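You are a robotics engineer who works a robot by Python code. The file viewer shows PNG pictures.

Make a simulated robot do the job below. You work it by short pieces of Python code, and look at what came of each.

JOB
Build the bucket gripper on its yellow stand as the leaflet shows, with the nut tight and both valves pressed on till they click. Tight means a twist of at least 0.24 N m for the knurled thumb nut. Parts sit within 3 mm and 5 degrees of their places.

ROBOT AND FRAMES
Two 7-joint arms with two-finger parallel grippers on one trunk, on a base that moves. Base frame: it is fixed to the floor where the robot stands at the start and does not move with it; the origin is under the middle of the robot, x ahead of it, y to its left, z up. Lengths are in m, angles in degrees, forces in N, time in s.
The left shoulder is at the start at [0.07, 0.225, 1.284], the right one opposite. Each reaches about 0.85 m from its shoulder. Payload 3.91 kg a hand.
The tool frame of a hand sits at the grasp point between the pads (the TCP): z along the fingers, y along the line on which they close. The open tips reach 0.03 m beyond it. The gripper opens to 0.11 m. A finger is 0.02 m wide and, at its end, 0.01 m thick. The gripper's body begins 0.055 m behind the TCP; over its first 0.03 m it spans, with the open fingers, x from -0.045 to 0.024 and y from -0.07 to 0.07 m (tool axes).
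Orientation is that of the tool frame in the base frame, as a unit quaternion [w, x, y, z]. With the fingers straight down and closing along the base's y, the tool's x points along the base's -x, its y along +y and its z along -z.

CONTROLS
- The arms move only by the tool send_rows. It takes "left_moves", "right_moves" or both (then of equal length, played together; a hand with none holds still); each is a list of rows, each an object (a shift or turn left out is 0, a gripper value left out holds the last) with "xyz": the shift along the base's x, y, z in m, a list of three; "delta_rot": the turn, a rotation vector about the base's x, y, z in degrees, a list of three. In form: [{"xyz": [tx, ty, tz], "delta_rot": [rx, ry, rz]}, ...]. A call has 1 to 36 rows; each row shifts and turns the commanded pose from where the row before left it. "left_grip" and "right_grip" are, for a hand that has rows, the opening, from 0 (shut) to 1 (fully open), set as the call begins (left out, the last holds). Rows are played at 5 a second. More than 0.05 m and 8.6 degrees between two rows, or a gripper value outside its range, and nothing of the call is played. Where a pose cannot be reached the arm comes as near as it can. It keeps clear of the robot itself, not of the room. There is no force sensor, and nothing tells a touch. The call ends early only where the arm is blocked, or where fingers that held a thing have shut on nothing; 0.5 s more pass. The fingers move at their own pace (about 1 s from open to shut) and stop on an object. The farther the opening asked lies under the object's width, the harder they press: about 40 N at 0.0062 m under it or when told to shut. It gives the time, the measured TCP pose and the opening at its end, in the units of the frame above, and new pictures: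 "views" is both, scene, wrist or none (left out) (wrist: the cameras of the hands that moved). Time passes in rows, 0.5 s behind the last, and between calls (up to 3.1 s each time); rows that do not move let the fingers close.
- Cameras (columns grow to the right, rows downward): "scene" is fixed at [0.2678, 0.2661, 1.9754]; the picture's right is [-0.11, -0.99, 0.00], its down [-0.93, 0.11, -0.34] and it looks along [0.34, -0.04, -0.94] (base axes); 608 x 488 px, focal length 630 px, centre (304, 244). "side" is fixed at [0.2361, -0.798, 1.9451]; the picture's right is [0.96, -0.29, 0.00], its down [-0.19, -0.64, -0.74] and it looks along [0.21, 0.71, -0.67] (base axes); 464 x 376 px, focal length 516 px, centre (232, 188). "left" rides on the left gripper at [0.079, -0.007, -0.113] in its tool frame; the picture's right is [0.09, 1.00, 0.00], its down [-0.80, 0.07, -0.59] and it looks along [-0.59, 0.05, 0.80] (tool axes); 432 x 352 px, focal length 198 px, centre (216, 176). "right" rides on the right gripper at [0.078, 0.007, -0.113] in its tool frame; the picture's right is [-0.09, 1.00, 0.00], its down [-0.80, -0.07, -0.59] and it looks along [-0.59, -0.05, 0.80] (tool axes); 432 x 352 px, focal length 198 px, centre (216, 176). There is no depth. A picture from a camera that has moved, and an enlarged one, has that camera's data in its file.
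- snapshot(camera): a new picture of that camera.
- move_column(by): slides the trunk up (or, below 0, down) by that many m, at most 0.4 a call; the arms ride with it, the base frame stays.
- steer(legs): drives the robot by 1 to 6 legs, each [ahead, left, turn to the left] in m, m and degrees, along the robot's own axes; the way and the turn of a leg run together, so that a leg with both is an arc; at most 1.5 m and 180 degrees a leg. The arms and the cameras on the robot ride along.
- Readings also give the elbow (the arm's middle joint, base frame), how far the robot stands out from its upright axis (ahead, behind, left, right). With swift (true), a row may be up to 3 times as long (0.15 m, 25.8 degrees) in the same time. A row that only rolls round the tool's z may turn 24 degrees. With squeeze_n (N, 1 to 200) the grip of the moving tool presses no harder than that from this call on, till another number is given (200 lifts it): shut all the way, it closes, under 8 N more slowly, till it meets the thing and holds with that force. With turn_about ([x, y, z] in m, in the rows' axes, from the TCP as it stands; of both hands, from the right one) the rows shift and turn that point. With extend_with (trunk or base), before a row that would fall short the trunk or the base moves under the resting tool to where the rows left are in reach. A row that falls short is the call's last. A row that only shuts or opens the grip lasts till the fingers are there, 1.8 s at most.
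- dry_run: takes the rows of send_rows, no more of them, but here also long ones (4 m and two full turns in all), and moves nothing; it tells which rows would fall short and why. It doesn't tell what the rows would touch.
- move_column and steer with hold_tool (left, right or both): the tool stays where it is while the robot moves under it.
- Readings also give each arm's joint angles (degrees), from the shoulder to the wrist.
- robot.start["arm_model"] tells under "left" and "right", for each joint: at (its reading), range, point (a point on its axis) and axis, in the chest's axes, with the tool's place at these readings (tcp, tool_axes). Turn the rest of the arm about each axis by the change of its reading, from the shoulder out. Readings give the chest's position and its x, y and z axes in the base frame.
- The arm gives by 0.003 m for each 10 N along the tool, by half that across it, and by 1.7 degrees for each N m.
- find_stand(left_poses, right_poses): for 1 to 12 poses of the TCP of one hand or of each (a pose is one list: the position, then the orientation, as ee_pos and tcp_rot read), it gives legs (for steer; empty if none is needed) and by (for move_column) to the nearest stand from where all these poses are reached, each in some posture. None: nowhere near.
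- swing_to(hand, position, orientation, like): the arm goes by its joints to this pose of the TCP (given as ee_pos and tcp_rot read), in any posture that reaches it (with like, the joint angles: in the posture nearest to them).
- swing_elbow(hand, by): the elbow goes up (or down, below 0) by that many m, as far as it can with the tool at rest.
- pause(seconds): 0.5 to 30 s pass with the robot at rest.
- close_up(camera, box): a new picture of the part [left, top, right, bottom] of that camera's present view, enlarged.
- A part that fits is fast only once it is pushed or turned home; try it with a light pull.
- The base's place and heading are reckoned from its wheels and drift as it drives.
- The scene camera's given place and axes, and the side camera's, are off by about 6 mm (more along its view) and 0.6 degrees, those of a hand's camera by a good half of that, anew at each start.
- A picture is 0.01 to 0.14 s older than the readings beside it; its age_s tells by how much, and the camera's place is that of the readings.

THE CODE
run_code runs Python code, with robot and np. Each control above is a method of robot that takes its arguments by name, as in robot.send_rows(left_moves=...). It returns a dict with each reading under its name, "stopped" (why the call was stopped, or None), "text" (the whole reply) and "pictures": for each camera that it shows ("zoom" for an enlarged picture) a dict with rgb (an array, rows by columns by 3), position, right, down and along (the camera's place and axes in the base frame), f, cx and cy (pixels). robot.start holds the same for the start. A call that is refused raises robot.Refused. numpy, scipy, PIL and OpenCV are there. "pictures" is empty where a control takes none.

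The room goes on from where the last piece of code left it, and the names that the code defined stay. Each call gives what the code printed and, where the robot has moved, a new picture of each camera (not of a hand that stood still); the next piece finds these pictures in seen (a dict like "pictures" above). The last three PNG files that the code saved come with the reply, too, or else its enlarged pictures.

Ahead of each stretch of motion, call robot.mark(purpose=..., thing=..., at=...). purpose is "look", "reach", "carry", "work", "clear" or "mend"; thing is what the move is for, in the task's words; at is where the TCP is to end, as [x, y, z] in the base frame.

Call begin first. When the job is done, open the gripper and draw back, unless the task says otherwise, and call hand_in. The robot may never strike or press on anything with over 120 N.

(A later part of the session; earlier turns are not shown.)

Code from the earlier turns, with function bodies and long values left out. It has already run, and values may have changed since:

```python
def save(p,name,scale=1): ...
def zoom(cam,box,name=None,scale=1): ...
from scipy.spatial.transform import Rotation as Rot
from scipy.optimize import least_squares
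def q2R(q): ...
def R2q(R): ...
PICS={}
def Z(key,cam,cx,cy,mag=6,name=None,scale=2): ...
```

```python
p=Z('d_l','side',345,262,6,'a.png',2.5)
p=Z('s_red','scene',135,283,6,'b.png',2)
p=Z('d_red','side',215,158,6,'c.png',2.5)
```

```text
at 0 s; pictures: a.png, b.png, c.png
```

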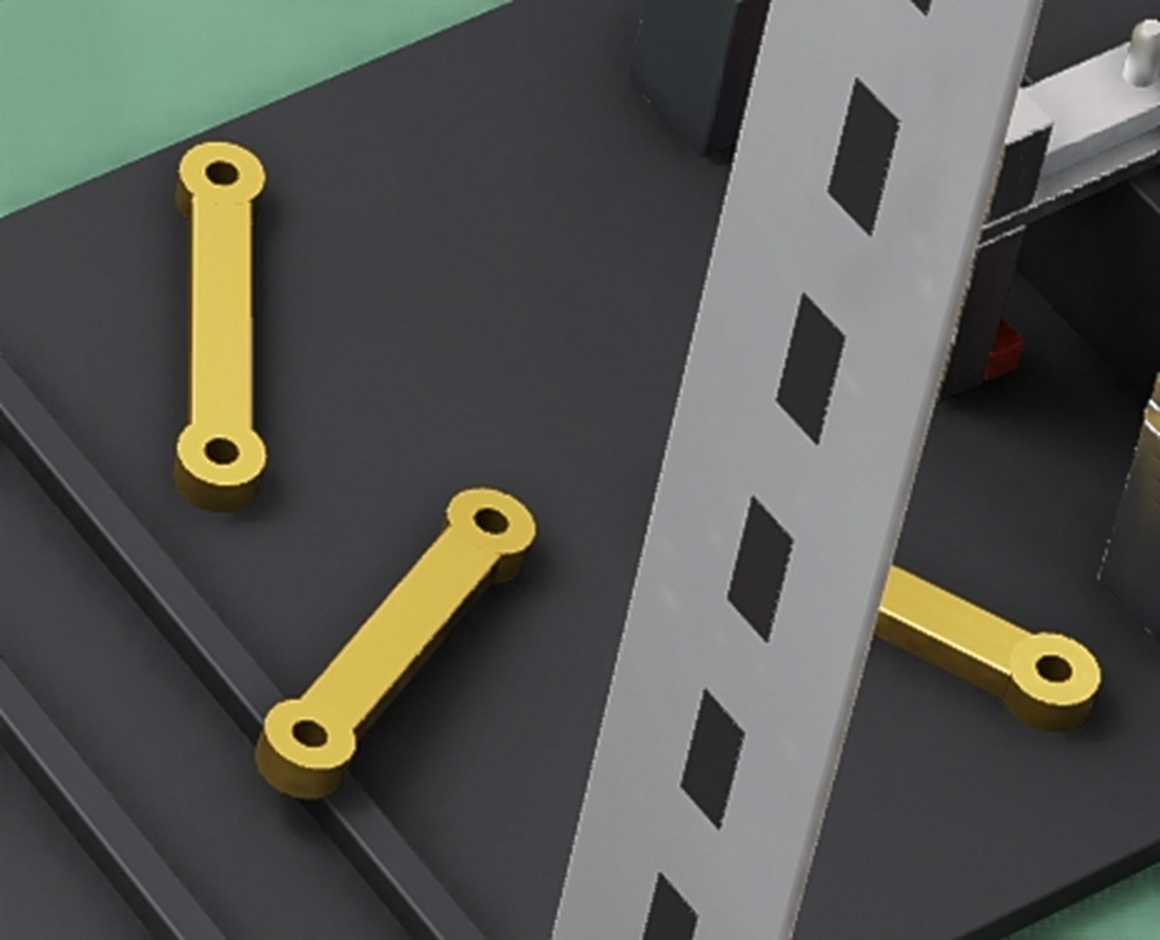

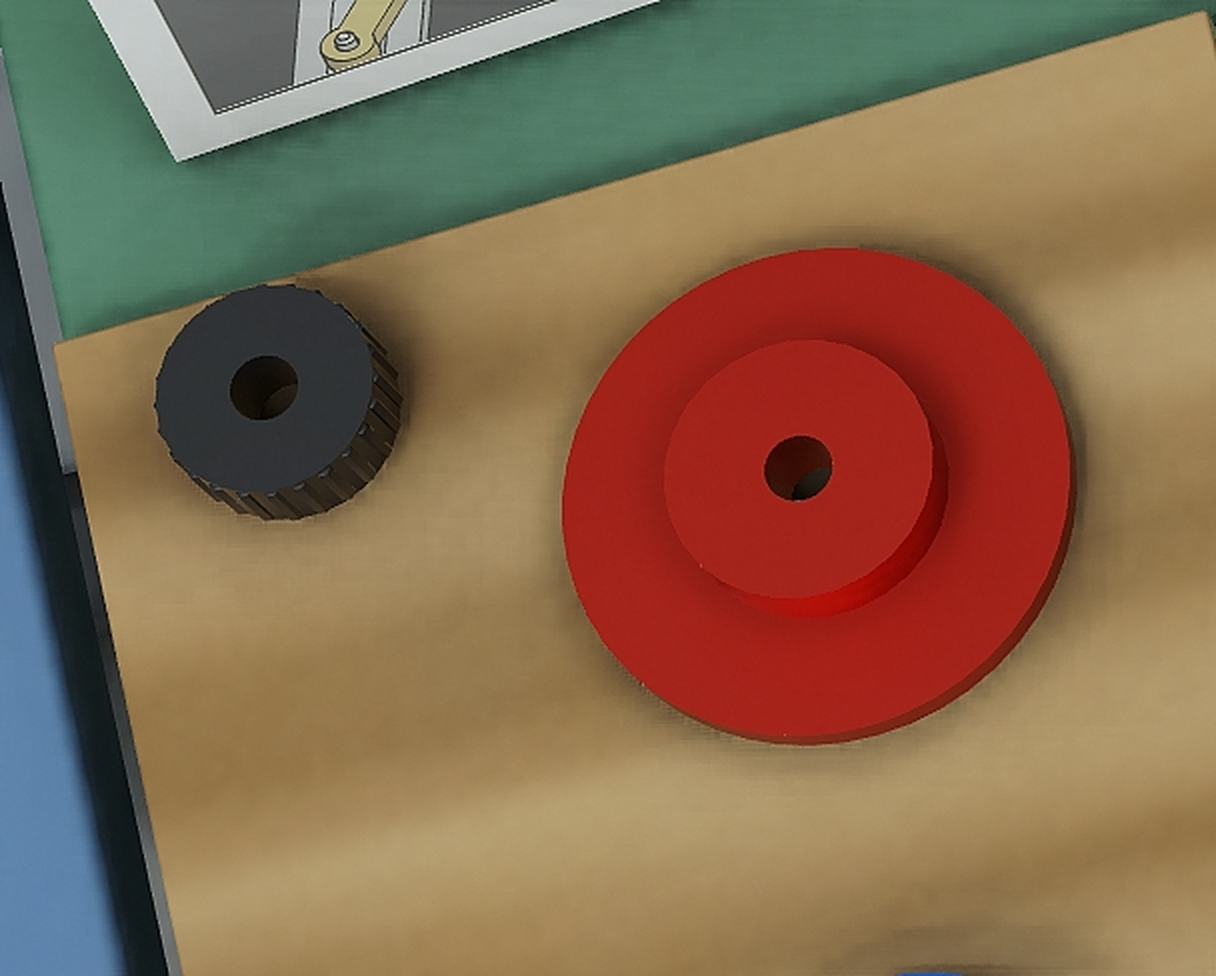

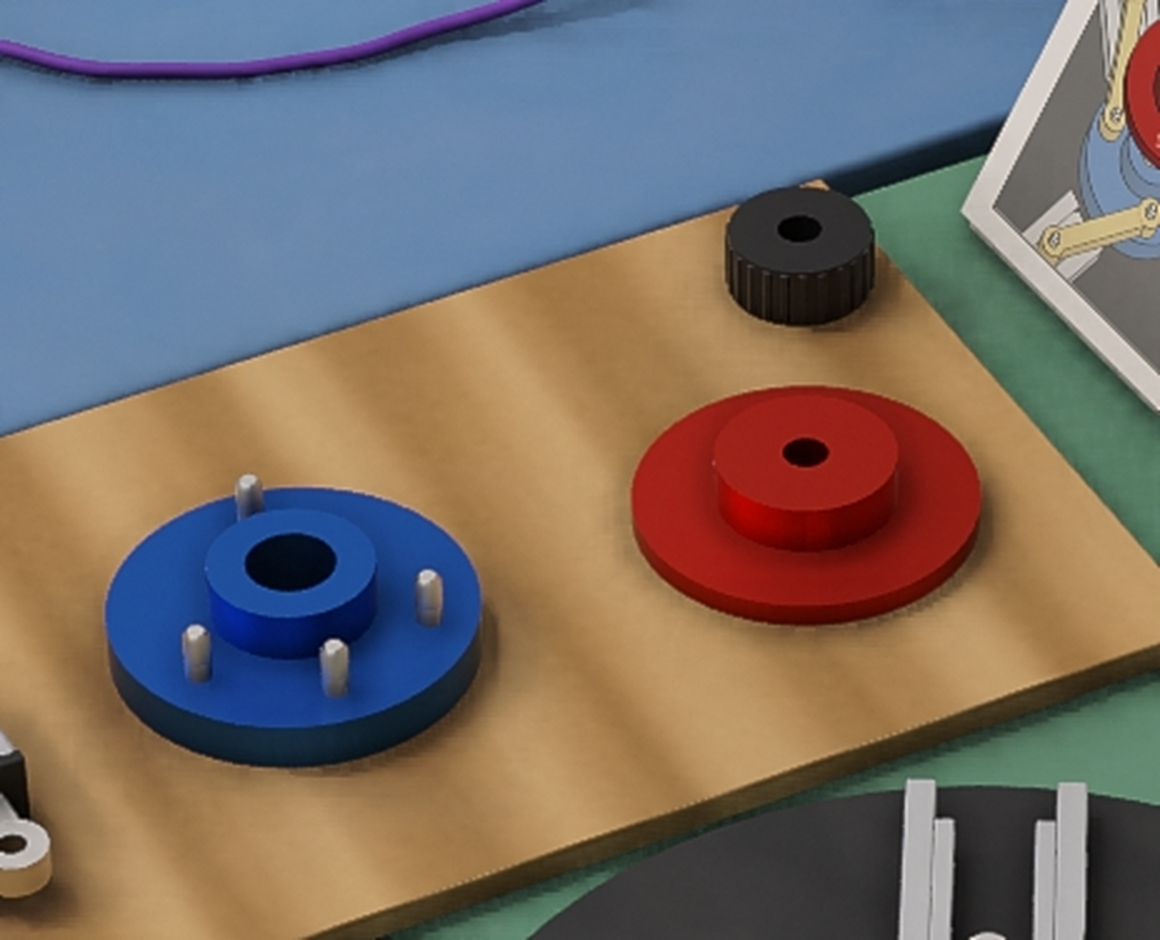

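```python
OBS=[]  # (pic key, point name, u, v, sigma)
def ob(key,sig=1.5,**pts):
    for n,(u,v) in pts.items():
        OBS[:]=[o for o in OBS if not(o[0]==key and o[1]==n)]
        OBS.append((key,n,u,v,sig))
ob('s_c',ARoo=(183,292),ARoi=(174,328),ARlo=(246,371),ARli=(520,427),ARio=(535,365),ALoi=(133,486),ALoo=(123,523),ALlo=(218,476),ALli=(493,533),ALio=(478,597),stud=(840,454))
ob('d_c',ARoo=(682,48),ARoi=(654,48),ARlo=(631,87),ARli=(627,228),ARio=(680,229),ALoo=(502,45),ALoi=(531,45),ALlo=(551,85),ALli=(546,226),ALio=(493,225),stud=(583,214),anchor=(627,811))
ob('l_c',ALio=(731,635),ALli=(710,680),ALlo=(960,761),ALoi=(1041,765),ALoo=(1054,741),ARli=(674,752),ARio=(654,795),ARlo=(920,829),BRio=(62,688),BRli=(109,726),BLli=(188,790))
ob('s_r',BLoo=(552,103),BLoi=(579,128),BLlo=(547,202),BLli=(362,395),BLio=(314,353),BRoi=(706,233),BRoo=(734,258),BRlo=(632,271),BRli=(447,466),BRio=(497,508),anchor=(1038,744))
ob('d_c',BLio=(852,439),BLli=(827,471),BLlo=(1018,555),BLoi=(1087,562),BLoo=(1100,542),BRli=(783,521),BRio=(757,554),BRlo=(976,606),BRoi=(1021,641),BRoo=(1008,662))
ob('s_f',CLio=(463,410),CLli=(400,430),CLlo=(490,700),CLoi=(543,771),CLoo=(581,760),CRli=(290,465),CRio=(225,485),CRlo=(378,736),CRoi=(376,825),CRoo=(338,836))
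ob('d_c',CRio=(307,426),CRli=(331,458),CRlo=(135,531),CRoi=(70,537),CRoo=(55,518),CLli=(371,512),CLio=(396,545),CLlo=(174,586),CLoi=(126,621),CLoo=(141,640))
ob('l_c',CRio=(416,336),CRli=(347,341),CRlo=(270,86),CRoi=(275,4),CLli=(233,351),CLio=(165,358),CLlo=(149,97),CLoi=(91,23))
ob('s_cyl',eyeR=(267,503),eyeB=(964,285),port1=(558,395),port2=(772,327)); ob('s_cyl',3,v1=(410,749),v2=(823,665))
ob('d_b',eyeR=(426,358),eyeB=(612,633),port1=(501,426),port2=(558,511),bp0=(848,271),bp1=(1027,366),bp2=(933,435),bp3=(795,421),bhub=(890,352)); ob('d_b',3,v1=(273,421),v2=(347,588))
ob('l_b',eyeR=(888,537),eyeB=(141,608),port1=(587,608),port2=(354,630)); ob('l_b',3,v1=(871,268),v2=(419,266))
ob('s_blue',bp0=(326,524),bp1=(616,294),bp2=(738,450),bp3=(655,643),bhub=(533,487))
ob('s_red',red=(798,468),nut=(264,388)); ob('d_red',red=(806,452),nut=(799,229))
ob('s_l',K1a=(179,709),K1b=(583,825),K2a=(723,584),K2b=(1034,846),K3b=(985,114),K3a=(709,367))
ob('d_l',K1a=(222,173),K1b=(221,451),K2a=(491,520),K2b=(309,734),K3b=(1054,668))
ob('s_j',J1p=(195,452),J2p=(595,338),J3p=(991,226)); ob('d_j',J2p=(551,132),J3p=(811,385))
ob('s_j',2.5,J3il=(1001,404),J3ir=(1136,367),J3or=(1161,424),J3ol=(1027,462),J2il=(602,517),J2ir=(737,481),J2or=(761,539),J2ol=(626,577),J1il=(198,633),J1ir=(333,595),J1or=(357,654),J1ol=(221,692))
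ob('d_j',2.5,J3il=(628,398),J3ir=(712,489),J3or=(664,514),J3ol=(577,421),J2ir=(453,229))
CAMS=['scene','side','left','right']
CAL={c:np.zeros(7) for c in CAMS}
PERR={}
def posekey(p): return (p['cam'],)+tuple(np.round(p['position'],4))+tuple(np.round(p['along'],4))
def campose(p,cal=None,perr=None):
    cal=(cal or CAL)[p['cam']]
    if '_R' not in p:
        R=np.array([p['right'],p['down'],p['along']]).T
        U,_,Vt=np.linalg.svd(R); p['_R']=U@Vt; p['_k']=posekey(p)
    R=p['_R']
    e=(perr if perr is not None else PERR).get(p['_k'],np.zeros(6))
    dR=Rot.from_rotvec(cal[3:6]+e[3:]).as_matrix()
    return p['position']+R@(cal[:3]+e[:3]),R@dR,p['f']*(1+cal[6])
def proj(p,X,cal=None,perr=None):
    if isinstance(p,str): p=PICS[p]
    o,R,f=campose(p,cal,perr); Y=(np.asarray(X)-o)@R
    return np.stack([Y[...,0]/Y[...,2]*f+p['cx'],Y[...,1]/Y[...,2]*f+p['cy']],-1)*p['scale']
def ray(p,u,v):
    if isinstance(p,str): p=PICS[p]
    o,R,f=campose(p); d=R@np.array([(u/p['scale']-p['cx'])/f,(v/p['scale']-p['cy'])/f,1]); return o,d/np.linalg.norm(d)
def onz(p,u,v,z):
    o,d=ray(p,u,v); return o+d*(z-o[2])/d[2]
def tri(*obs):
    A=np.zeros((3,3));b=np.zeros(3)
    for k,u,v in obs:
        o,d=ray(k,u,v); M=np.eye(3)-np.outer(d,d); A+=M;b+=M@o
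    return np.linalg.solve(A,b)
LEVEL={'rail':[a+b+c for a in 'ABC' for b in 'LR' for c in ['oo','oi','lo','li','io']],
 'bp':['bp0','bp1','bp2','bp3'],'K':['K1a','K1b','K3a','K3b'],'Jp':['J1p','J2p','J3p'],'Jb':['J%d%s'%(i,s) for i in (1,2,3) for s in ['il','ir','or','ol']],'v':['v1','v2'],'port':['port1','port2']}
PT={}
from scipy.sparse import lil_matrix
def BA(verbose=True,fs=0.002,ps=0.0003,rs=0.001):
    names=sorted({o[1] for o in OBS}); idx={n:i for i,n in enumerate(names)}
    X0=[]
    for n in names:
        oo=[(o[0],o[2],o[3]) for o in OBS if o[1]==n]
        if n in PT: X0.append(PT[n])
        elif len({posekey(PICS[o[0]]) for o in oo})>1: X0.append(tri(*oo))
        else: X0.append(onz(*oo[0],0.85))
    X0=np.array(X0)
    keys=sorted({o[0] for o in OBS})
    pk=sorted({posekey(PICS[k]) for k in keys if PICS[k]['cam'] in('left','right')})
    G={k:([idx[o[1]] for o in OBS if o[0]==k],np.array([[o[2],o[3]] for o in OBS if o[0]==k]),np.array([o[4] for o in OBS if o[0]==k])) for k in keys}
    pri=np.array([[.005,.005,.01,.008,.008,.008,fs]]*2+[[.003,.003,.004,.005,.005,.005,fs]]*2)
    pp=np.array([ps]*3+[rs]*3)
    n0=28+6*len(pk)
    def un(x): return {c:x[7*i:7*i+7] for i,c in enumerate(CAMS)},{k:x[28+6*i:34+6*i] for i,k in enumerate(pk)},x[n0:].reshape(-1,3)
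    def res(x):
        cal,pe,X=un(x); r=[]
        for k in keys:
            ii,uv,s=G[k]; r.append(((proj(k,X[ii],cal,pe)-uv)/s[:,None]).ravel())
        r.append(x[:28]/pri.ravel()); r.append((x[28:n0].reshape(-1,6)/pp).ravel())
        for g in LEVEL.values():
            ii=[idx[n] for n in g if n in idx]
            if ii: z=X[ii,2]; r.append((z-z.mean())/0.0001)
        r.append((X-X0).ravel()/1.0)
        return np.concatenate(r)
    x0=np.concatenate([CAL[c] for c in CAMS]+[PERR.get(k,np.zeros(6)) for k in pk]+[X0.ravel()])
    s=least_squares(res,x0,x_scale=0.001,method='lm')
    cal,pe,X=un(s.x); CAL.update(cal); PERR.update(pe); PT.update({n:X[idx[n]] for n in names})
    C=np.linalg.inv(s.jac.T@s.jac); sd=np.sqrt(np.diag(C))
    BA.sd={n:sd[n0:].reshape(-1,3)[idx[n]] for n in names}
    if verbose:
        print('cost',s.cost,'n',2*len(OBS))
        for i,c in enumerate(CAMS): print(c,(CAL[c][:3]*1000).round(1),np.degrees(CAL[c][3:6]).round(2),round(CAL[c][6],4),'sd',(sd[7*i:7*i+3]*1000).round(1),np.degrees(sd[7*i+3:7*i+6]).round(2))
        for k in keys:
            ii,uv,sg=G[k]; e=proj(k,X[ii])-uv
            bad=[(names[i],tuple(ee.round(0))) for i,ee,s_ in zip(ii,e,sg) if np.linalg.norm(ee)>2.5*s_]
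            if bad: print(k,'rms %.1f'%np.sqrt((e**2).mean()),bad)
BA()
for n in PT: print(n,PT[n],(BA.sd[n]*1000).round(1))
```

```text
cost 22.574984399460778 n 296
scene [-0.6 -0.1 -5.1] [-0.4  -0.21 -0.07] -0.0001 sd [3.3 3.  5.5] [0.13 0.17 0.17]
side [-1.5 -1.   0.8] [0.01 0.03 0.14] 0.0001 sd [3.7 3.3 8.2] [0.07 0.15 0.13]
left [-0.7 -0.   1.4] [ 0.16  0.05 -0.04] 0.0004 sd [2.6 2.5 3.4] [0.13 0.16 0.16]
right [0. 0. 0.] [0. 0. 0.] 0.0 sd [3. 3. 4.] [0.29 0.29 0.29]
ALio [0.5705 0.2795 0.917 ] [3.6 2.9 4.4]
ALli [0.5801 0.2763 0.917 ] [3.6 2.9 4.4]
ALlo [0.5934 0.3156 0.917 ] [3.7 3.  4.4]
ALoi [0.5932 0.3283 0.917 ] [3.7 3.  4.4]
ALoo [0.5878 0.3301 0.917 ] [3.7 3.  4.4]
ARio [0.6051 0.2677 0.917 ] [3.7 2.9 4.4]
ARli [0.5956 0.2708 0.917 ] [3.7 2.9 4.4]
ARlo [0.6088 0.3102 0.917 ] [3.8 3.  4.4]
ARoi [0.6168 0.3202 0.917 ] [3.8 3.  4.4]
ARoo [0.6222 0.3184 0.917 ] [3.8 3.1 4.4]
BLio [0.618  0.2009 0.917 ] [3.7 2.9 4.4]
BLli [0.6107 0.1944 0.917 ] [3.7 2.9 4.4]
BLlo [0.6378 0.1631 0.917 ] [3.8 2.9 4.4]
BLoi [0.6491 0.157  0.917 ] [3.9 2.9 4.4]
BLoo [0.6534 0.1607 0.917 ] [3.9 2.9 4.4]
BRio [0.5909 0.177  0.917 ] [3.6 2.9 4.4]
BRli [0.5982 0.1835 0.917 ] [3.6 2.9 4.4]
BRlo [0.6255 0.1521 0.917 ] [3.7 2.9 4.4]
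BRoi [0.6302 0.1405 0.917 ] [3.8 2.9 4.4]
BRoo [0.626  0.1367 0.917 ] [3.7 2.9 4.4]
CLio [0.5263 0.1989 0.917 ] [3.3 2.8 4.4]
CLli [0.5243 0.2085 0.917 ] [3.3 2.8 4.4]
CLlo [0.4836 0.2007 0.917 ] [3.2 2.7 4.4]
CLoi [0.4727 0.1944 0.917 ] [3.2 2.7 4.4]
CLoo [0.4738 0.1887 0.917 ] [3.2 2.7 4.4]
CRio [0.5192 0.2345 0.917 ] [3.3 2.8 4.4]
CRli [0.5211 0.2248 0.917 ] [3.3 2.8 4.4]
CRlo [0.4804 0.217  0.917 ] [3.2 2.7 4.4]
CRoi [0.4679 0.2187 0.917 ] [3.2 2.7 4.4]
CRoo [0.4668 0.2244 0.917 ] [3.2 2.7 4.4]
J1il [0.8637 0.0881 0.9041] [5.1 3.4 4.5]
J1ir [0.8681 0.0654 0.9041] [5.1 3.4 4.5]
J1ol [0.8526 0.086  0.9041] [5.  3.4 4.5]
J1or [0.8569 0.0632 0.9041] [5.  3.4 4.5]
J1p [0.8982 0.0834 0.9018] [5.3 3.4 4.5]
J2il [0.8773 0.0199 0.9041] [5.1 3.5 4.5]
J2ir [ 0.8813 -0.003   0.9041] [5.1 3.6 4.5]
J2ol [0.8659 0.0178 0.9041] [5.  3.5 4.5]
J2or [ 0.8704 -0.005   0.9041] [5.1 3.6 4.5]
J2p [0.9117 0.0151 0.9018] [5.3 3.6 4.5]
J3il [ 0.8909 -0.0482  0.9041] [5.2 3.8 4.5]
J3ir [ 0.8948 -0.0712  0.9041] [5.2 3.8 4.5]
J3ol [ 0.8797 -0.0504  0.9041] [5.1 3.7 4.5]
J3or [ 0.884  -0.0735  0.9041] [5.1 3.8 4.5]
J3p [ 0.9254 -0.0532  0.9018] [5.4 3.8 4.5]
K1a [0.7633 0.0803 0.8401] [4.5 3.3 4.8]
K1b [0.7351 0.0175 0.8401] [4.4 3.3 4.8]
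K2a [ 0.7751 -0.0125  0.8411] [4.6 3.5 4.8]
K2b [ 0.7195 -0.0528  0.8488] [4.3 3.5 4.8]
K3a [ 0.8153 -0.0173  0.8401] [4.8 3.6 4.8]
K3b [ 0.8572 -0.072   0.8401] [5.1 3.8 4.8]
anchor [0.5419 0.1058 0.934 ] [3.3 2.8 4.3]
bhub [0.4998 0.506  0.8564] [3.7 3.7 4.8]
bp0 [0.4977 0.5369 0.8564] [3.7 3.9 4.8]
bp1 [0.5276 0.4925 0.8564] [3.7 3.7 4.8]
bp2 [0.5019 0.4753 0.8564] [3.6 3.6 4.8]
bp3 [0.4744 0.4889 0.8564] [3.5 3.6 4.8]
eyeB [0.4224 0.442  0.8474] [3.3 3.4 4.9]
eyeR [0.4026 0.5452 0.847 ] [3.4 3.9 4.9]
nut [0.6454 0.601  0.8479] [4.5 4.4 5. ]
port1 [0.4114 0.4991 0.862 ] [3.4 3.6 4.8]
port2 [0.4175 0.4677 0.862 ] [3.3 3.5 4.8]
red [0.6222 0.5178 0.85  ] [4.2 3.9 4.9]
stud [0.5716 0.2264 0.9655] [3.5 2.8 4.1]
v1 [0.3649 0.5236 0.8553] [3.3 3.7 4.9]
v2 [0.37   0.464  0.8553] [3.3 3.4 4.9]
at 0 s; pictures: none, as the robot has not moved
```

```python
def u2(a): a=np.radians(a); return np.array([np.cos(a),np.sin(a),0.])
def ang(v): return np.degrees(np.arctan2(v[1],v[0]))
def plate():
    global C0,RA,ZR
    C0=np.mean([PT[n] for n in LEVEL['rail']],0); ZR=C0[2]
    RA={a:ang(np.mean([PT[n] for n in LEVEL['rail'] if n[0]==a],0)-C0) for a in 'ABC'}
    print('C0',C0,RA,'stud',PT['stud']-C0)
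plate()
for a in 'ABC':
    print(a,{n[1:]:tuple((np.array([(PT[n]-C0)@u2(RA[a]),(PT[n]-C0)@u2(RA[a]+90)])*1000).round(1).tolist()) for n in LEVEL['rail'] if n[0]==a})
v=PT['anchor']-C0; print('anchor',np.hypot(*v[:2]),ang(v),v[2])
for i in range(4):
    v=PT['bp%d'%i]-PT['bhub']; print(i,np.hypot(*v[:2]),ang(v))
for k in '123': print('link',np.linalg.norm(PT['K%sa'%k]-PT['K%sb'%k]),ang(PT['K%sa'%k]-PT['K%sb'%k]))
print('cyl',np.linalg.norm(PT['eyeR']-PT['eyeB']),ang(PT['eyeR']-PT['eyeB']))
def zat(k,u,v,X):
    # height of the point under/over X seen at pixel
    s=least_squares(lambda z:proj(k,[X[0],X[1],z[0]])-[u,v],[X[2]]); return round(s.x[0],4),s.fun.round(1)
print('plate top',zat('d_c',493,250,PT['ALio']),zat('d_c',679,254,PT['ARio']),zat('d_c',143,668,PT['CLoo']),zat('d_c',1005,689,PT['BRoo']),zat('l_c',737,603,PT['ALio']))
print('lip bottom',zat('d_c',545,234,PT['ALli']),zat('d_c',628,236,PT['ARli']),zat('d_c',1018,564,PT['BLlo']))
print('shoulder',zat('d_c',582,337,C0),zat('s_c',839,520,C0),zat('l_c',357,688,C0))
print('anchor shoulder',zat('d_c',626,862,PT['anchor']),zat('s_r',1028,768,PT['anchor']))
print('jaw lines',zat('d_j',636,598,PT['J3or']),zat('d_j',632,613,PT['J3or']),zat('d_j',586,768,PT['J3or']))
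print('link bottom',zat('d_l',217,478,PT['K1b']))
print('blue top',zat('d_b',935,478,PT['bp2']),zat('d_b',893,398,PT['bhub']),zat('d_b',895,436,PT['bhub']))
print('red',zat('d_red',806,495,PT['red']),zat('d_red',806,513,PT['red']),'nut',zat('d_red',800,280,PT['nut']))
print('valve bottom',zat('d_b',356,668,PT['v2']))
```

```text
C0 [0.5717 0.2265 0.917 ] {'A': np.float64(71.14129531709773), 'B': np.float64(-48.840423759118), 'C': np.float64(-168.84997433748924)} stud [-0.     -0.0001  0.0485]
A {'Loo': (103.3, 18.3), 'Loi': (103.4, 12.5), 'Llo': (91.4, 8.2), 'Lli': (49.9, 8.1), 'Lio': (49.8, 18.2), 'Roo': (103.3, -18.1), 'Roi': (103.3, -12.4), 'Rlo': (91.3, -8.1), 'Rli': (49.7, -8.3), 'Rio': (49.8, -18.3)}
B {'Loo': (103.3, 18.2), 'Loi': (103.3, 12.6), 'Llo': (91.2, 8.1), 'Lli': (49.8, 8.3), 'Lio': (49.7, 18.1), 'Roo': (103.4, -18.2), 'Roi': (103.3, -12.5), 'Rlo': (91.4, -8.4), 'Rli': (49.9, -8.3), 'Rio': (49.9, -18.1)}
C {'Loo': (103.3, 18.1), 'Loi': (103.2, 12.3), 'Llo': (91.4, 8.3), 'Lli': (49.9, 8.4), 'Lio': (49.8, 18.2), 'Roo': (103.3, -18.3), 'Roi': (103.3, -12.5), 'Rlo': (91.4, -8.4), 'Rli': (49.9, -8.2), 'Rio': (49.9, -18.0)}
anchor 0.12425606850249339 -103.85552087717042 0.016986176297832833
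0 0.030934563737593047 93.88846495455
1 0.0309402256292492 -25.861659941101223
2 0.030760834753187503 -86.0352959470531
3 0.03067306965351965 -145.9775910638386
link 0.06885815924278743 65.83561988457822
link 0.06903248988816625 35.98143122139589
link 0.06894960070312545 127.44787887089502
cyl 0.1050991872765285 100.8664556104548
plate top (np.float64(0.9099), array([1., 0.])) (np.float64(0.91), array([-0.2, -0. ])) (np.float64(0.9095), array([-1.4,  0.1])) (np.float64(0.9098), array([-0.4, -0. ])) (np.float64(0.9096), array([-1. , -0.2]))
lip bottom (np.float64(0.9144), array([0.1, 0. ])) (np.float64(0.9145), array([0.3, 0. ])) (np.float64(0.914), array([-1.3, -0.1]))
shoulder (np.float64(0.9337), array([-0.2, -0. ])) (np.float64(0.9329), array([-0.5, -0. ])) (np.float64(0.9334), array([-0.2, -0.1]))
anchor shoulder (np.float64(0.9206), array([-0., -0.])) (np.float64(0.9211), array([0.1, 0. ]))
jaw lines (np.float64(0.881), array([1.3, 0.4])) (np.float64(0.8769), array([0.6, 0.2])) (np.float64(0.8336), array([-1.8, -0.6]))
link bottom (np.float64(0.8323), array([-0.5, -0.1]))
blue top (np.float64(0.8443), array([ 0.4, -0. ])) (np.float64(0.8432), array([-0.2,  0. ])) (np.float64(0.8321), array([ 0.2, -0. ]))
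red (np.float64(0.8375), array([ 0., -0.])) (np.float64(0.8323), array([ 0.1, -0. ])) nut (np.float64(0.8328), array([-0.6,  0. ]))
valve bottom (np.float64(0.8322), array([ 0.8, -0.1]))
at 0 s; pictures: none, as the robot has not moved
```

```python
for c in CAMS:
    p=dict(robot.start['pictures'][c]); p['cam']=c; p['scale']=1; PICS['0'+c]=p
Z('d_body','side',116,188,2,'a.png',2.5)
Z('l_top','left',216,88,2,'b.png',2.5)
Z('s_sh','scene',456,244,1.5,'c.png',2)
TH=11.15
def tf(X): X=np.asarray(X); return np.array([X@u2(TH),X@u2(TH+90),X[2]])
for n,(u,v) in dict(fl=(131,471),fr=(570,326),br=(446,61)).items():
    X=onz('0scene',u,v,0.826); print(n,X,tf(X))
for n in ['stud','J1ol','J2ol','J3or','K1a','K2b','K3b','v1','v2','nut','red','bhub','eyeB']: print(n,tf(PT[n]))
def Rdown(yaw,tilt=0):
    # yaw 0: the tool x along -x (camera towards the robot); tilt>0: fingers point ahead (away from the camera side)
    return Rot.from_euler('z',yaw,degrees=True).as_matrix()@Rot.from_euler('y',-tilt,degrees=True).as_matrix()@np.diag([-1.,1,-1])
def pose(X,R): return [float(x) for x in list(X)+R2q(R)]
JB={i:np.mean([PT['J%d%s'%(i,s)] for s in ['il','ir','or','ol']],0) for i in (1,2,3)}
rp=[pose(JB[i]+[0,0,0.01],Rdown(TH)) for i in (1,2,3)]
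print(robot.find_stand(right_poses=rp)['text'])
rp2=[pose(C0+u2(RA[a])*r+[0,0,0.03],Rdown(RA[a]+180)) for a in 'ABC' for r in (0.123,0.175)]
print(robot.find_stand(right_poses=rp+rp2)['text'])
```

```text
fl [0.2926 0.5679 0.826 ] [0.3969 0.5006 0.826 ]
fr [ 0.4553 -0.2479  0.826 ] [ 0.3987 -0.3312  0.826 ]
br [ 1.0542 -0.128   0.826 ] [ 1.0096 -0.3294  0.826 ]
stud [0.6046 0.1116 0.9655]
J1ol [ 0.8531 -0.0805  0.9041]
J2ol [ 0.853  -0.15    0.9041]
J3or [ 0.8531 -0.243   0.9041]
K1a [ 0.7644 -0.0688  0.8401]
K2b [ 0.6958 -0.191   0.8488]
K3b [ 0.8271 -0.2365  0.8401]
v1 [0.4593 0.4432 0.8553]
v2 [0.4528 0.3837 0.8553]
nut [0.7494 0.4648 0.8479]
red [0.7106 0.3877 0.85  ]
bhub [0.5882 0.3998 0.8564]
eyeB [0.4999 0.3519 0.8474]
legs: [[0.375, 0.075, 0.0]]
by: 0.0
legs: [[0.3, 0.225, 0.0], [0.0, 0.0, 15.0]]
by: 0.1
at 0 s; pictures: scene, side, a.png, b.png, c.png
```

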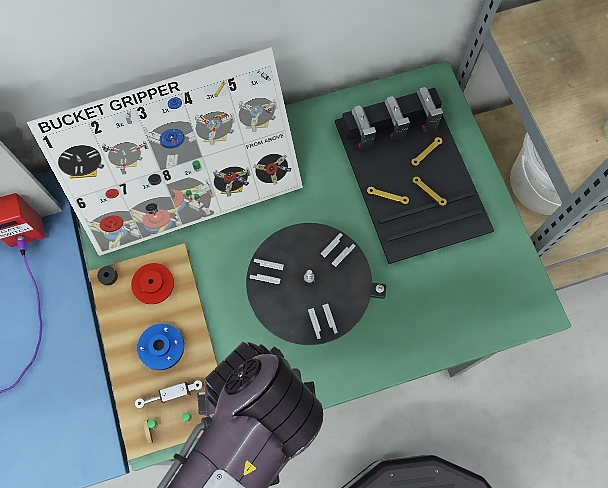

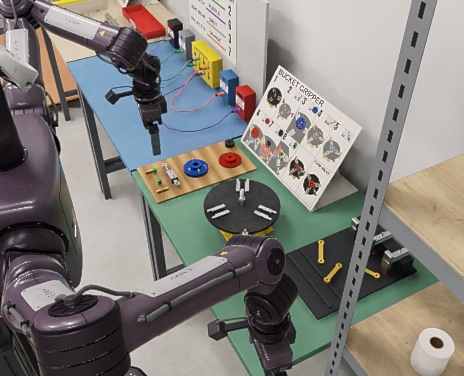

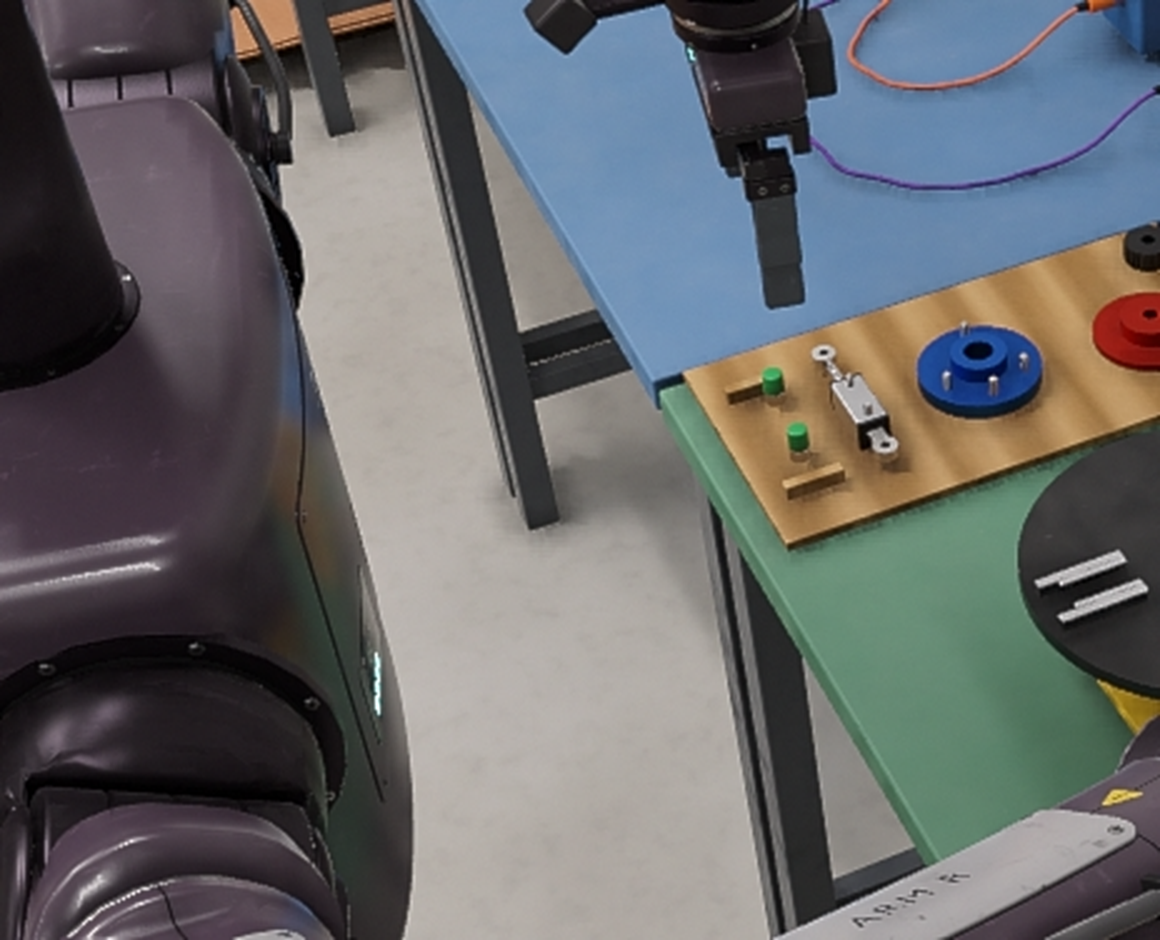

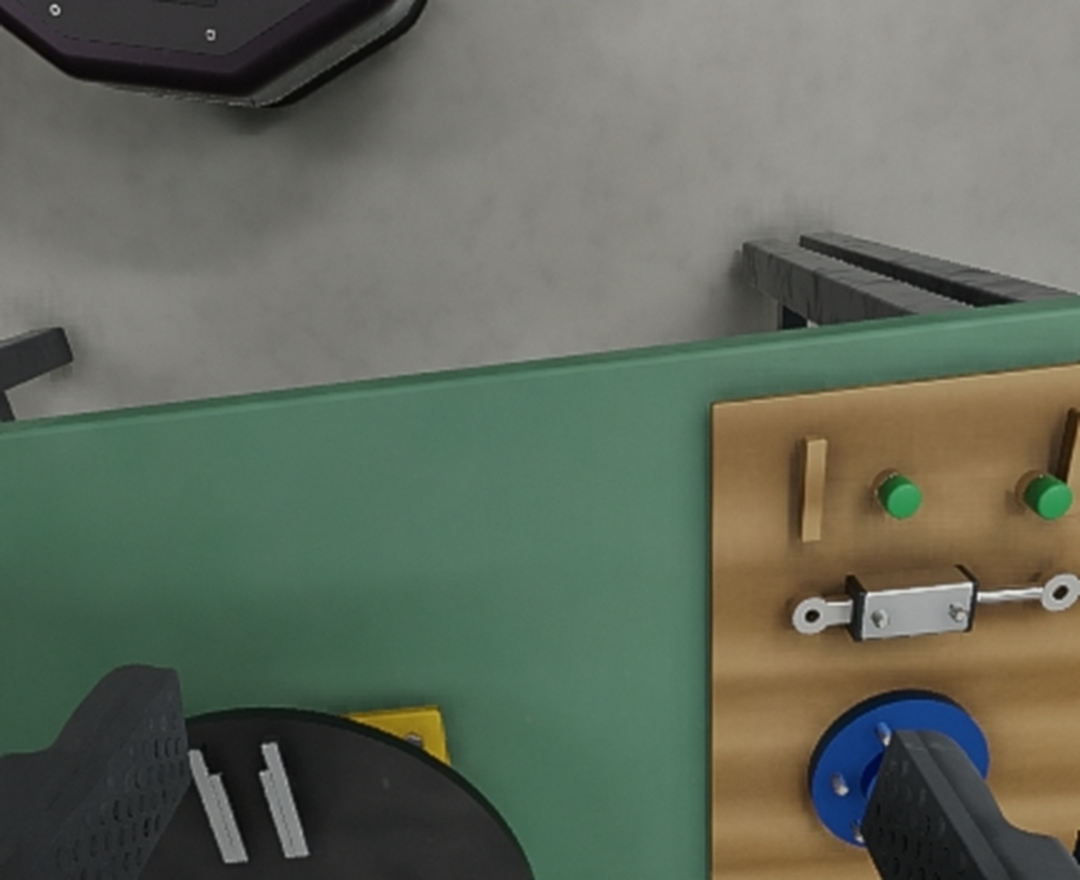

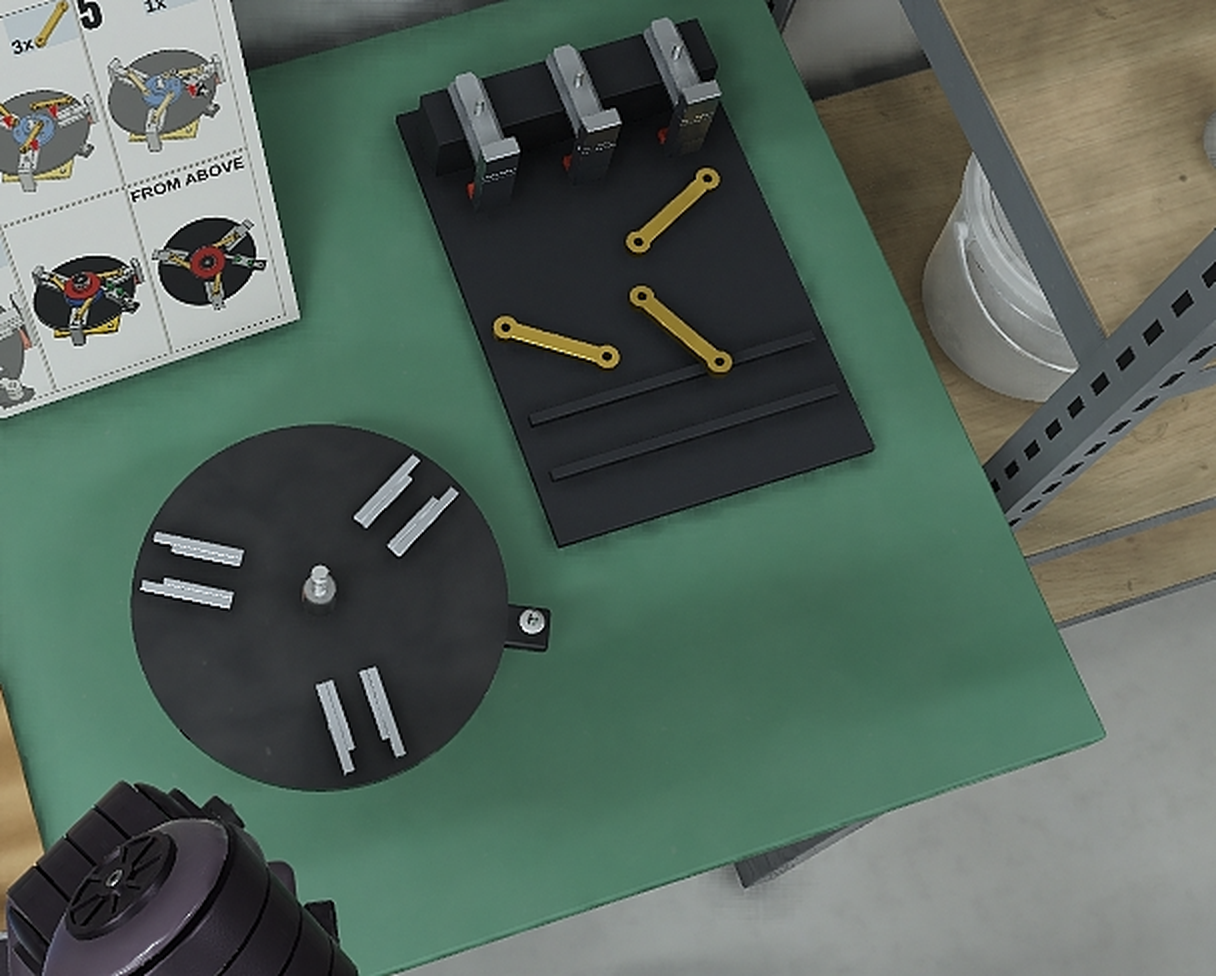

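```python
AM=robot.start['arm_model']
def FK(hand,q):
    m=AM[hand]; R=np.eye(3); t=np.zeros(3); pts=[]
    for i in range(7):
        p=np.array(m['point'][i]); a=np.array(m['axis'][i]); a=a/np.linalg.norm(a)
        pts.append(R@p+t)
        Ri=Rot.from_rotvec(a*np.radians(q[i]-m['at'][i])).as_matrix()
        t=t+R@(p-Ri@p); R=R@Ri
    return R@np.array(m['tcp'])+t,R@np.array(m['tool_axes']).T,np.array(pts)
def IK(hand,X,R,chest,head,q0=None,w=0.002):
    Rc=Rot.from_euler('z',head,degrees=True).as_matrix()
    Xl=Rc.T@(np.asarray(X)-chest); Rl=Rc.T@R
    rg=np.array(AM[hand]['range']); q0=np.array(q0 if q0 is not None else AM[hand]['at'],float)
    q0=np.clip(q0,rg[:,0]+2.1,rg[:,1]-2.1)
    def f(q):
        x,r,_=FK(hand,q); return np.concatenate([(x-Xl)*1000,np.degrees(Rot.from_matrix(r@Rl.T).as_rotvec())*3,(q-q0)*w])
    s=least_squares(f,q0,bounds=(rg[:,0]+2,rg[:,1]-2))
    return s.x,np.linalg.norm(s.fun[:6]),FK(hand,s.x)[2]@Rc.T+chest
def ft(x,y,z=0): return u2(TH)*x+u2(TH+90)*y+[0,0,z]
def ony(k,u,v,y):
    o,d=ray(k,u,v); return o+d*(y-o[1])/d[1]
def onyt(k,u,v,y):
    o,d=ray(k,u,v); n=u2(TH+90); return o+d*(y-o@n)/(d@n)
for uv in [(300,330),(345,490),(395,680),(413,810),(405,930)]:
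    print(uv,ony('d_body',*uv,0),ony('d_body',*uv,0.1),ony('d_body',*uv,-0.1))
print('shelf corner',tf(tri(('0scene',574,193),('0side',385,186))))
print('leaflet TR',tf(tri(('0scene',272,47),('0side',362,125))),'TL',tf(tri(('0scene',27,122),('0side',280,66))),'BR',tf(tri(('0scene',303,187),('0side',311,212))),'BL',tf(tri(('0scene',100,255),('0side',241,141))))
for (xs,ys,hd) in [(0.2,0.1,11.15),(0.18,0.1,22)]:
    ch=ft(xs,ys,1.2833); print(xs,ys,hd)
    q=np.array([-24,126,20,112,-68,26,-50.])
    for n,X,yaw in [('J1',JB[1]+[0,0,.01],191),('J2',JB[2]+[0,0,.01],191),('J3',JB[3]+[0,0,.01],191)]+[(a,C0+u2(RA[a])*r+[0,0,0.03],RA[a]) for a in 'ABC' for r in (0.175,0.123)]:
        qq,e,pts=IK('right',X,Rdown(yaw),ch,hd,np.r_[q[:6],150-yaw%360]); print(n,qq.round(0),round(e,1),tf(pts[3]),tf(pts[4]))
```

```text
(300, 330) [0.1449 0.     1.3494] [0.1336 0.1    1.2746] [ 0.1562 -0.1     1.4243]
(345, 490) [0.1445 0.     1.27  ] [0.1331 0.1    1.1852] [ 0.1558 -0.1     1.3548]
(395, 680) [ 0.1426 -0.      1.1636] [0.1309 0.1    1.0655] [ 0.1542 -0.1     1.2618]
(413, 810) [0.1346 0.     1.0839] [0.122  0.1    0.9758] [ 0.1472 -0.1     1.1921]
(405, 930) [ 0.1163 -0.      1.007 ] [0.1014 0.1    0.8892] [ 0.1312 -0.1     1.1249]
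shelf corner [ 0.6093 -0.2752  1.2396]
leaflet TR [0.961  0.0638 1.0983] TL [0.9517 0.4823 1.0838] BR [0.8173 0.0561 0.8279] BL [0.7993 0.4726 0.8291]
0.2 0.1 11.15
J1 [-64. 145.  32.  90. -26.  13. -31.] 112.7 [ 0.4997 -0.2882  1.3796] [ 0.6993 -0.1758  1.2089]
J2 [-64. 145.  27.  85. -26.  17. -35.] 93.7 [ 0.4993 -0.2894  1.3785] [ 0.7103 -0.2091  1.2033]
J3 [-64. 145.  22.  79. -24.  21. -38.] 81.7 [ 0.4987 -0.2909  1.3773] [ 0.7176 -0.2483  1.1986]
A [-64. 145.  52. 119. -23.   2. 113.] 221.3 [ 0.5003 -0.2841  1.3849] [ 0.5859 -0.0483  1.2481]
A [-64. 145.  51. 120. -26.   2. 113.] 183.8 [ 0.5003 -0.2843  1.3846] [ 0.5804 -0.0493  1.2432]
B [ -64.  145.   43.  107.  -44.   10. -141.] 42.8 [ 0.5002 -0.2859  1.3823] [ 0.6401 -0.0946  1.2226]
B [ -64.  145.   45.  113.  -42.    7. -136.] 56.3 [ 0.5003 -0.2854  1.3829] [ 0.6151 -0.0762  1.2257]
C [-64. 145.  48. 142. -35.  -3.   6.] 98.9 [ 0.5003 -0.2847  1.3839] [ 0.4739 -0.046   1.2292]
C [-64. 145.  49. 138. -36.  -3.   3.] 94.8 [ 0.5003 -0.2846  1.3842] [ 0.4937 -0.0433  1.2313]
0.18 0.1 22
J1 [-64. 145.  23.  82. -27.  21. -27.] 67.0 [ 0.5471 -0.2273  1.3776] [ 0.7457 -0.1322  1.1955]
J2 [-64. 145.  16.  77. -25.  25. -30.] 52.6 [ 0.5466 -0.2293  1.3763] [ 0.7553 -0.174   1.1891]
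J3 [-64. 145.   8.  73. -19.  30. -31.] 46.0 [ 0.5458 -0.2318  1.375 ] [ 0.7587 -0.2226  1.1845]
A [-64. 145.  48. 113. -27.   5. 118.] 166.6 [ 0.5473 -0.2213  1.3839] [0.6194 0.0151 1.2406]
A [-64. 145.  48. 115. -31.   5. 118.] 132.0 [ 0.5474 -0.2214  1.3838] [0.6117 0.0147 1.2363]
B [ -64.  145.   37.  102.  -50.   14. -138.] 0.0 [ 0.5472 -0.2237  1.3815] [ 0.6747 -0.0343  1.2097]
B [ -64.  145.   41.  108.  -49.   10. -131.] 12.8 [ 0.5475 -0.2228  1.3819] [ 0.6448 -0.0121  1.2151]
C [-64. 145.  47. 142. -41.  -5.  16.] 68.3 [ 0.5474 -0.2215  1.3837] [0.4768 0.0065 1.2265]
C [-64. 145.  48. 136. -42.  -3.  12.] 60.2 [ 0.5474 -0.2214  1.3838] [0.5056 0.0136 1.2266]
at 0 s; pictures: none, as the robot has not moved
```

```python
rng=np.random.default_rng(0)
def IKall(hand,X,R,ch,hd,n=25):
    rg=np.array(AM[hand]['range']); out=[]
    for _ in range(n):
        q,e,pts=IK(hand,X,R,ch,hd,rng.uniform(rg[:,0],rg[:,1]))
        out.append((e,q,pts))
    out.sort(key=lambda o:o[0]); return out
ch=ft(0.2,0.1,1.2833)
for n,X,yaw in [('J3',JB[3]+[0,0,.01],191),('A',C0+u2(RA['A'])*0.175+[0,0,0.03],RA['A']),('C',C0+u2(RA['C'])*0.175+[0,0,0.03],RA['C'])]:
    print(n)
    for e,q,pts in IKall('right',X,Rdown(yaw),ch,TH)[:8]: print('  ',round(e,1),q.round(0),tf(pts[3]),tf(pts[4]))
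Z('r_sh','right',250,150,3,'a.png',2.5)
Z('d_sh','side',380,280,2,'b.png',2.5)
Z('s_sh2','scene',530,200,3,'c.png',2)
```

```text
J3
   0.0 [ 56.   4.   4.  32.  42. -88. 132.] [ 0.5255 -0.1478  1.1333] [ 0.8086 -0.1758  1.1064]
   0.0 [  73.   16.  -17.    4.  -59.  -65. -134.] [ 0.5491 -0.2016  1.2166] [ 0.8116 -0.2801  1.1357]
   0.0 [ 49.   8.   6.  43.   3. -93. 167.] [ 0.5044 -0.1663  1.105 ] [ 0.7859 -0.2147  1.1001]
   0.0 [  51.   10.    9.   40.  -23.  -92. -170.] [ 0.5071 -0.179   1.1122] [ 0.7851 -0.2441  1.1014]
   0.0 [ 66.   2.  14.  17.  57. -76. 117.] [ 0.5479 -0.1409  1.1798] [ 0.8266 -0.1661  1.1223]
   0.0 [ 73.   4.  23.   4.  59. -65. 114.] [ 0.5581 -0.1514  1.2166] [ 0.8315 -0.169   1.1357]
   0.0 [ 49.   8.   7.  43.  -0. -93. 170.] [ 0.504  -0.1676  1.1048] [ 0.7852 -0.2181  1.1   ]
   0.0 [  51.   10.    9.   40.  -24.  -92. -169.] [ 0.5075 -0.1797  1.113 ] [ 0.7854 -0.2454  1.1015]
A
   11.6 [ 81. -21. -91.  40. -81.  -7.  90.] [0.5356 0.0012 1.2402] [0.6892 0.2404 1.2116]
   11.6 [ 81. -21. -91.  40. -81.  -7.  90.] [0.5356 0.0012 1.2402] [0.6892 0.2404 1.2116]
   11.6 [ 81. -21. -91.  40. -81.  -7.  90.] [0.5356 0.0012 1.2402] [0.6893 0.2404 1.2116]
   11.6 [ 81. -21. -91.  40. -81.  -7.  90.] [0.5356 0.0012 1.2402] [0.6892 0.2404 1.2116]
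   11.6 [ 81. -21. -91.  40. -81.  -7.  90.] [0.5356 0.0012 1.2402] [0.6893 0.2404 1.2116]
   11.6 [ 81. -21. -91.  40. -81.  -7.  90.] [0.5356 0.0012 1.2402] [0.6892 0.2404 1.2116]
   11.6 [ 81. -21. -91.  40. -81.  -7.  90.] [0.5356 0.0012 1.2402] [0.6893 0.2404 1.2116]
   11.6 [ 81. -21. -91.  40. -81.  -7.  90.] [0.5356 0.0012 1.2402] [0.6892 0.2404 1.2116]
C
   0.0 [  85.    6. -102.  124.  -82.  -11.   28.] [ 0.5651 -0.1361  1.2533] [0.4428 0.1186 1.2105]
   0.0 [ 105.   -1. -116.  127.  -60.   -2.   34.] [ 0.5572 -0.1001  1.355 ] [0.4322 0.1133 1.2119]
   0.0 [  87.    5. -104.  124.  -79.  -10.   29.] [ 0.5662 -0.1331  1.2658] [0.4414 0.118  1.2108]
   0.0 [ 136.  -21. -130.  129.  -22.    7.   47.] [ 0.4661 -0.0032  1.4724] [0.4238 0.1053 1.2115]
   0.0 [ 108.   -3. -117.  127.  -57.   -1.   35.] [ 0.5534 -0.0939  1.3671] [0.4311 0.1126 1.212 ]
   0.0 [ 117.   -8. -122.  128.  -46.    2.   38.] [ 0.5337 -0.0681  1.4086] [0.4277 0.11   1.2119]
   11.9 [  -9.   12.  -54.  131.    0. -113. -125.] [ 0.2344 -0.1712  0.9884] [0.3844 0.046  1.0978]
   11.9 [  -9.   12.  -54.  131.    0. -113. -125.] [ 0.2344 -0.1712  0.9884] [0.3844 0.046  1.0978]
at 0 s; pictures: a.png, b.png, c.png
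```

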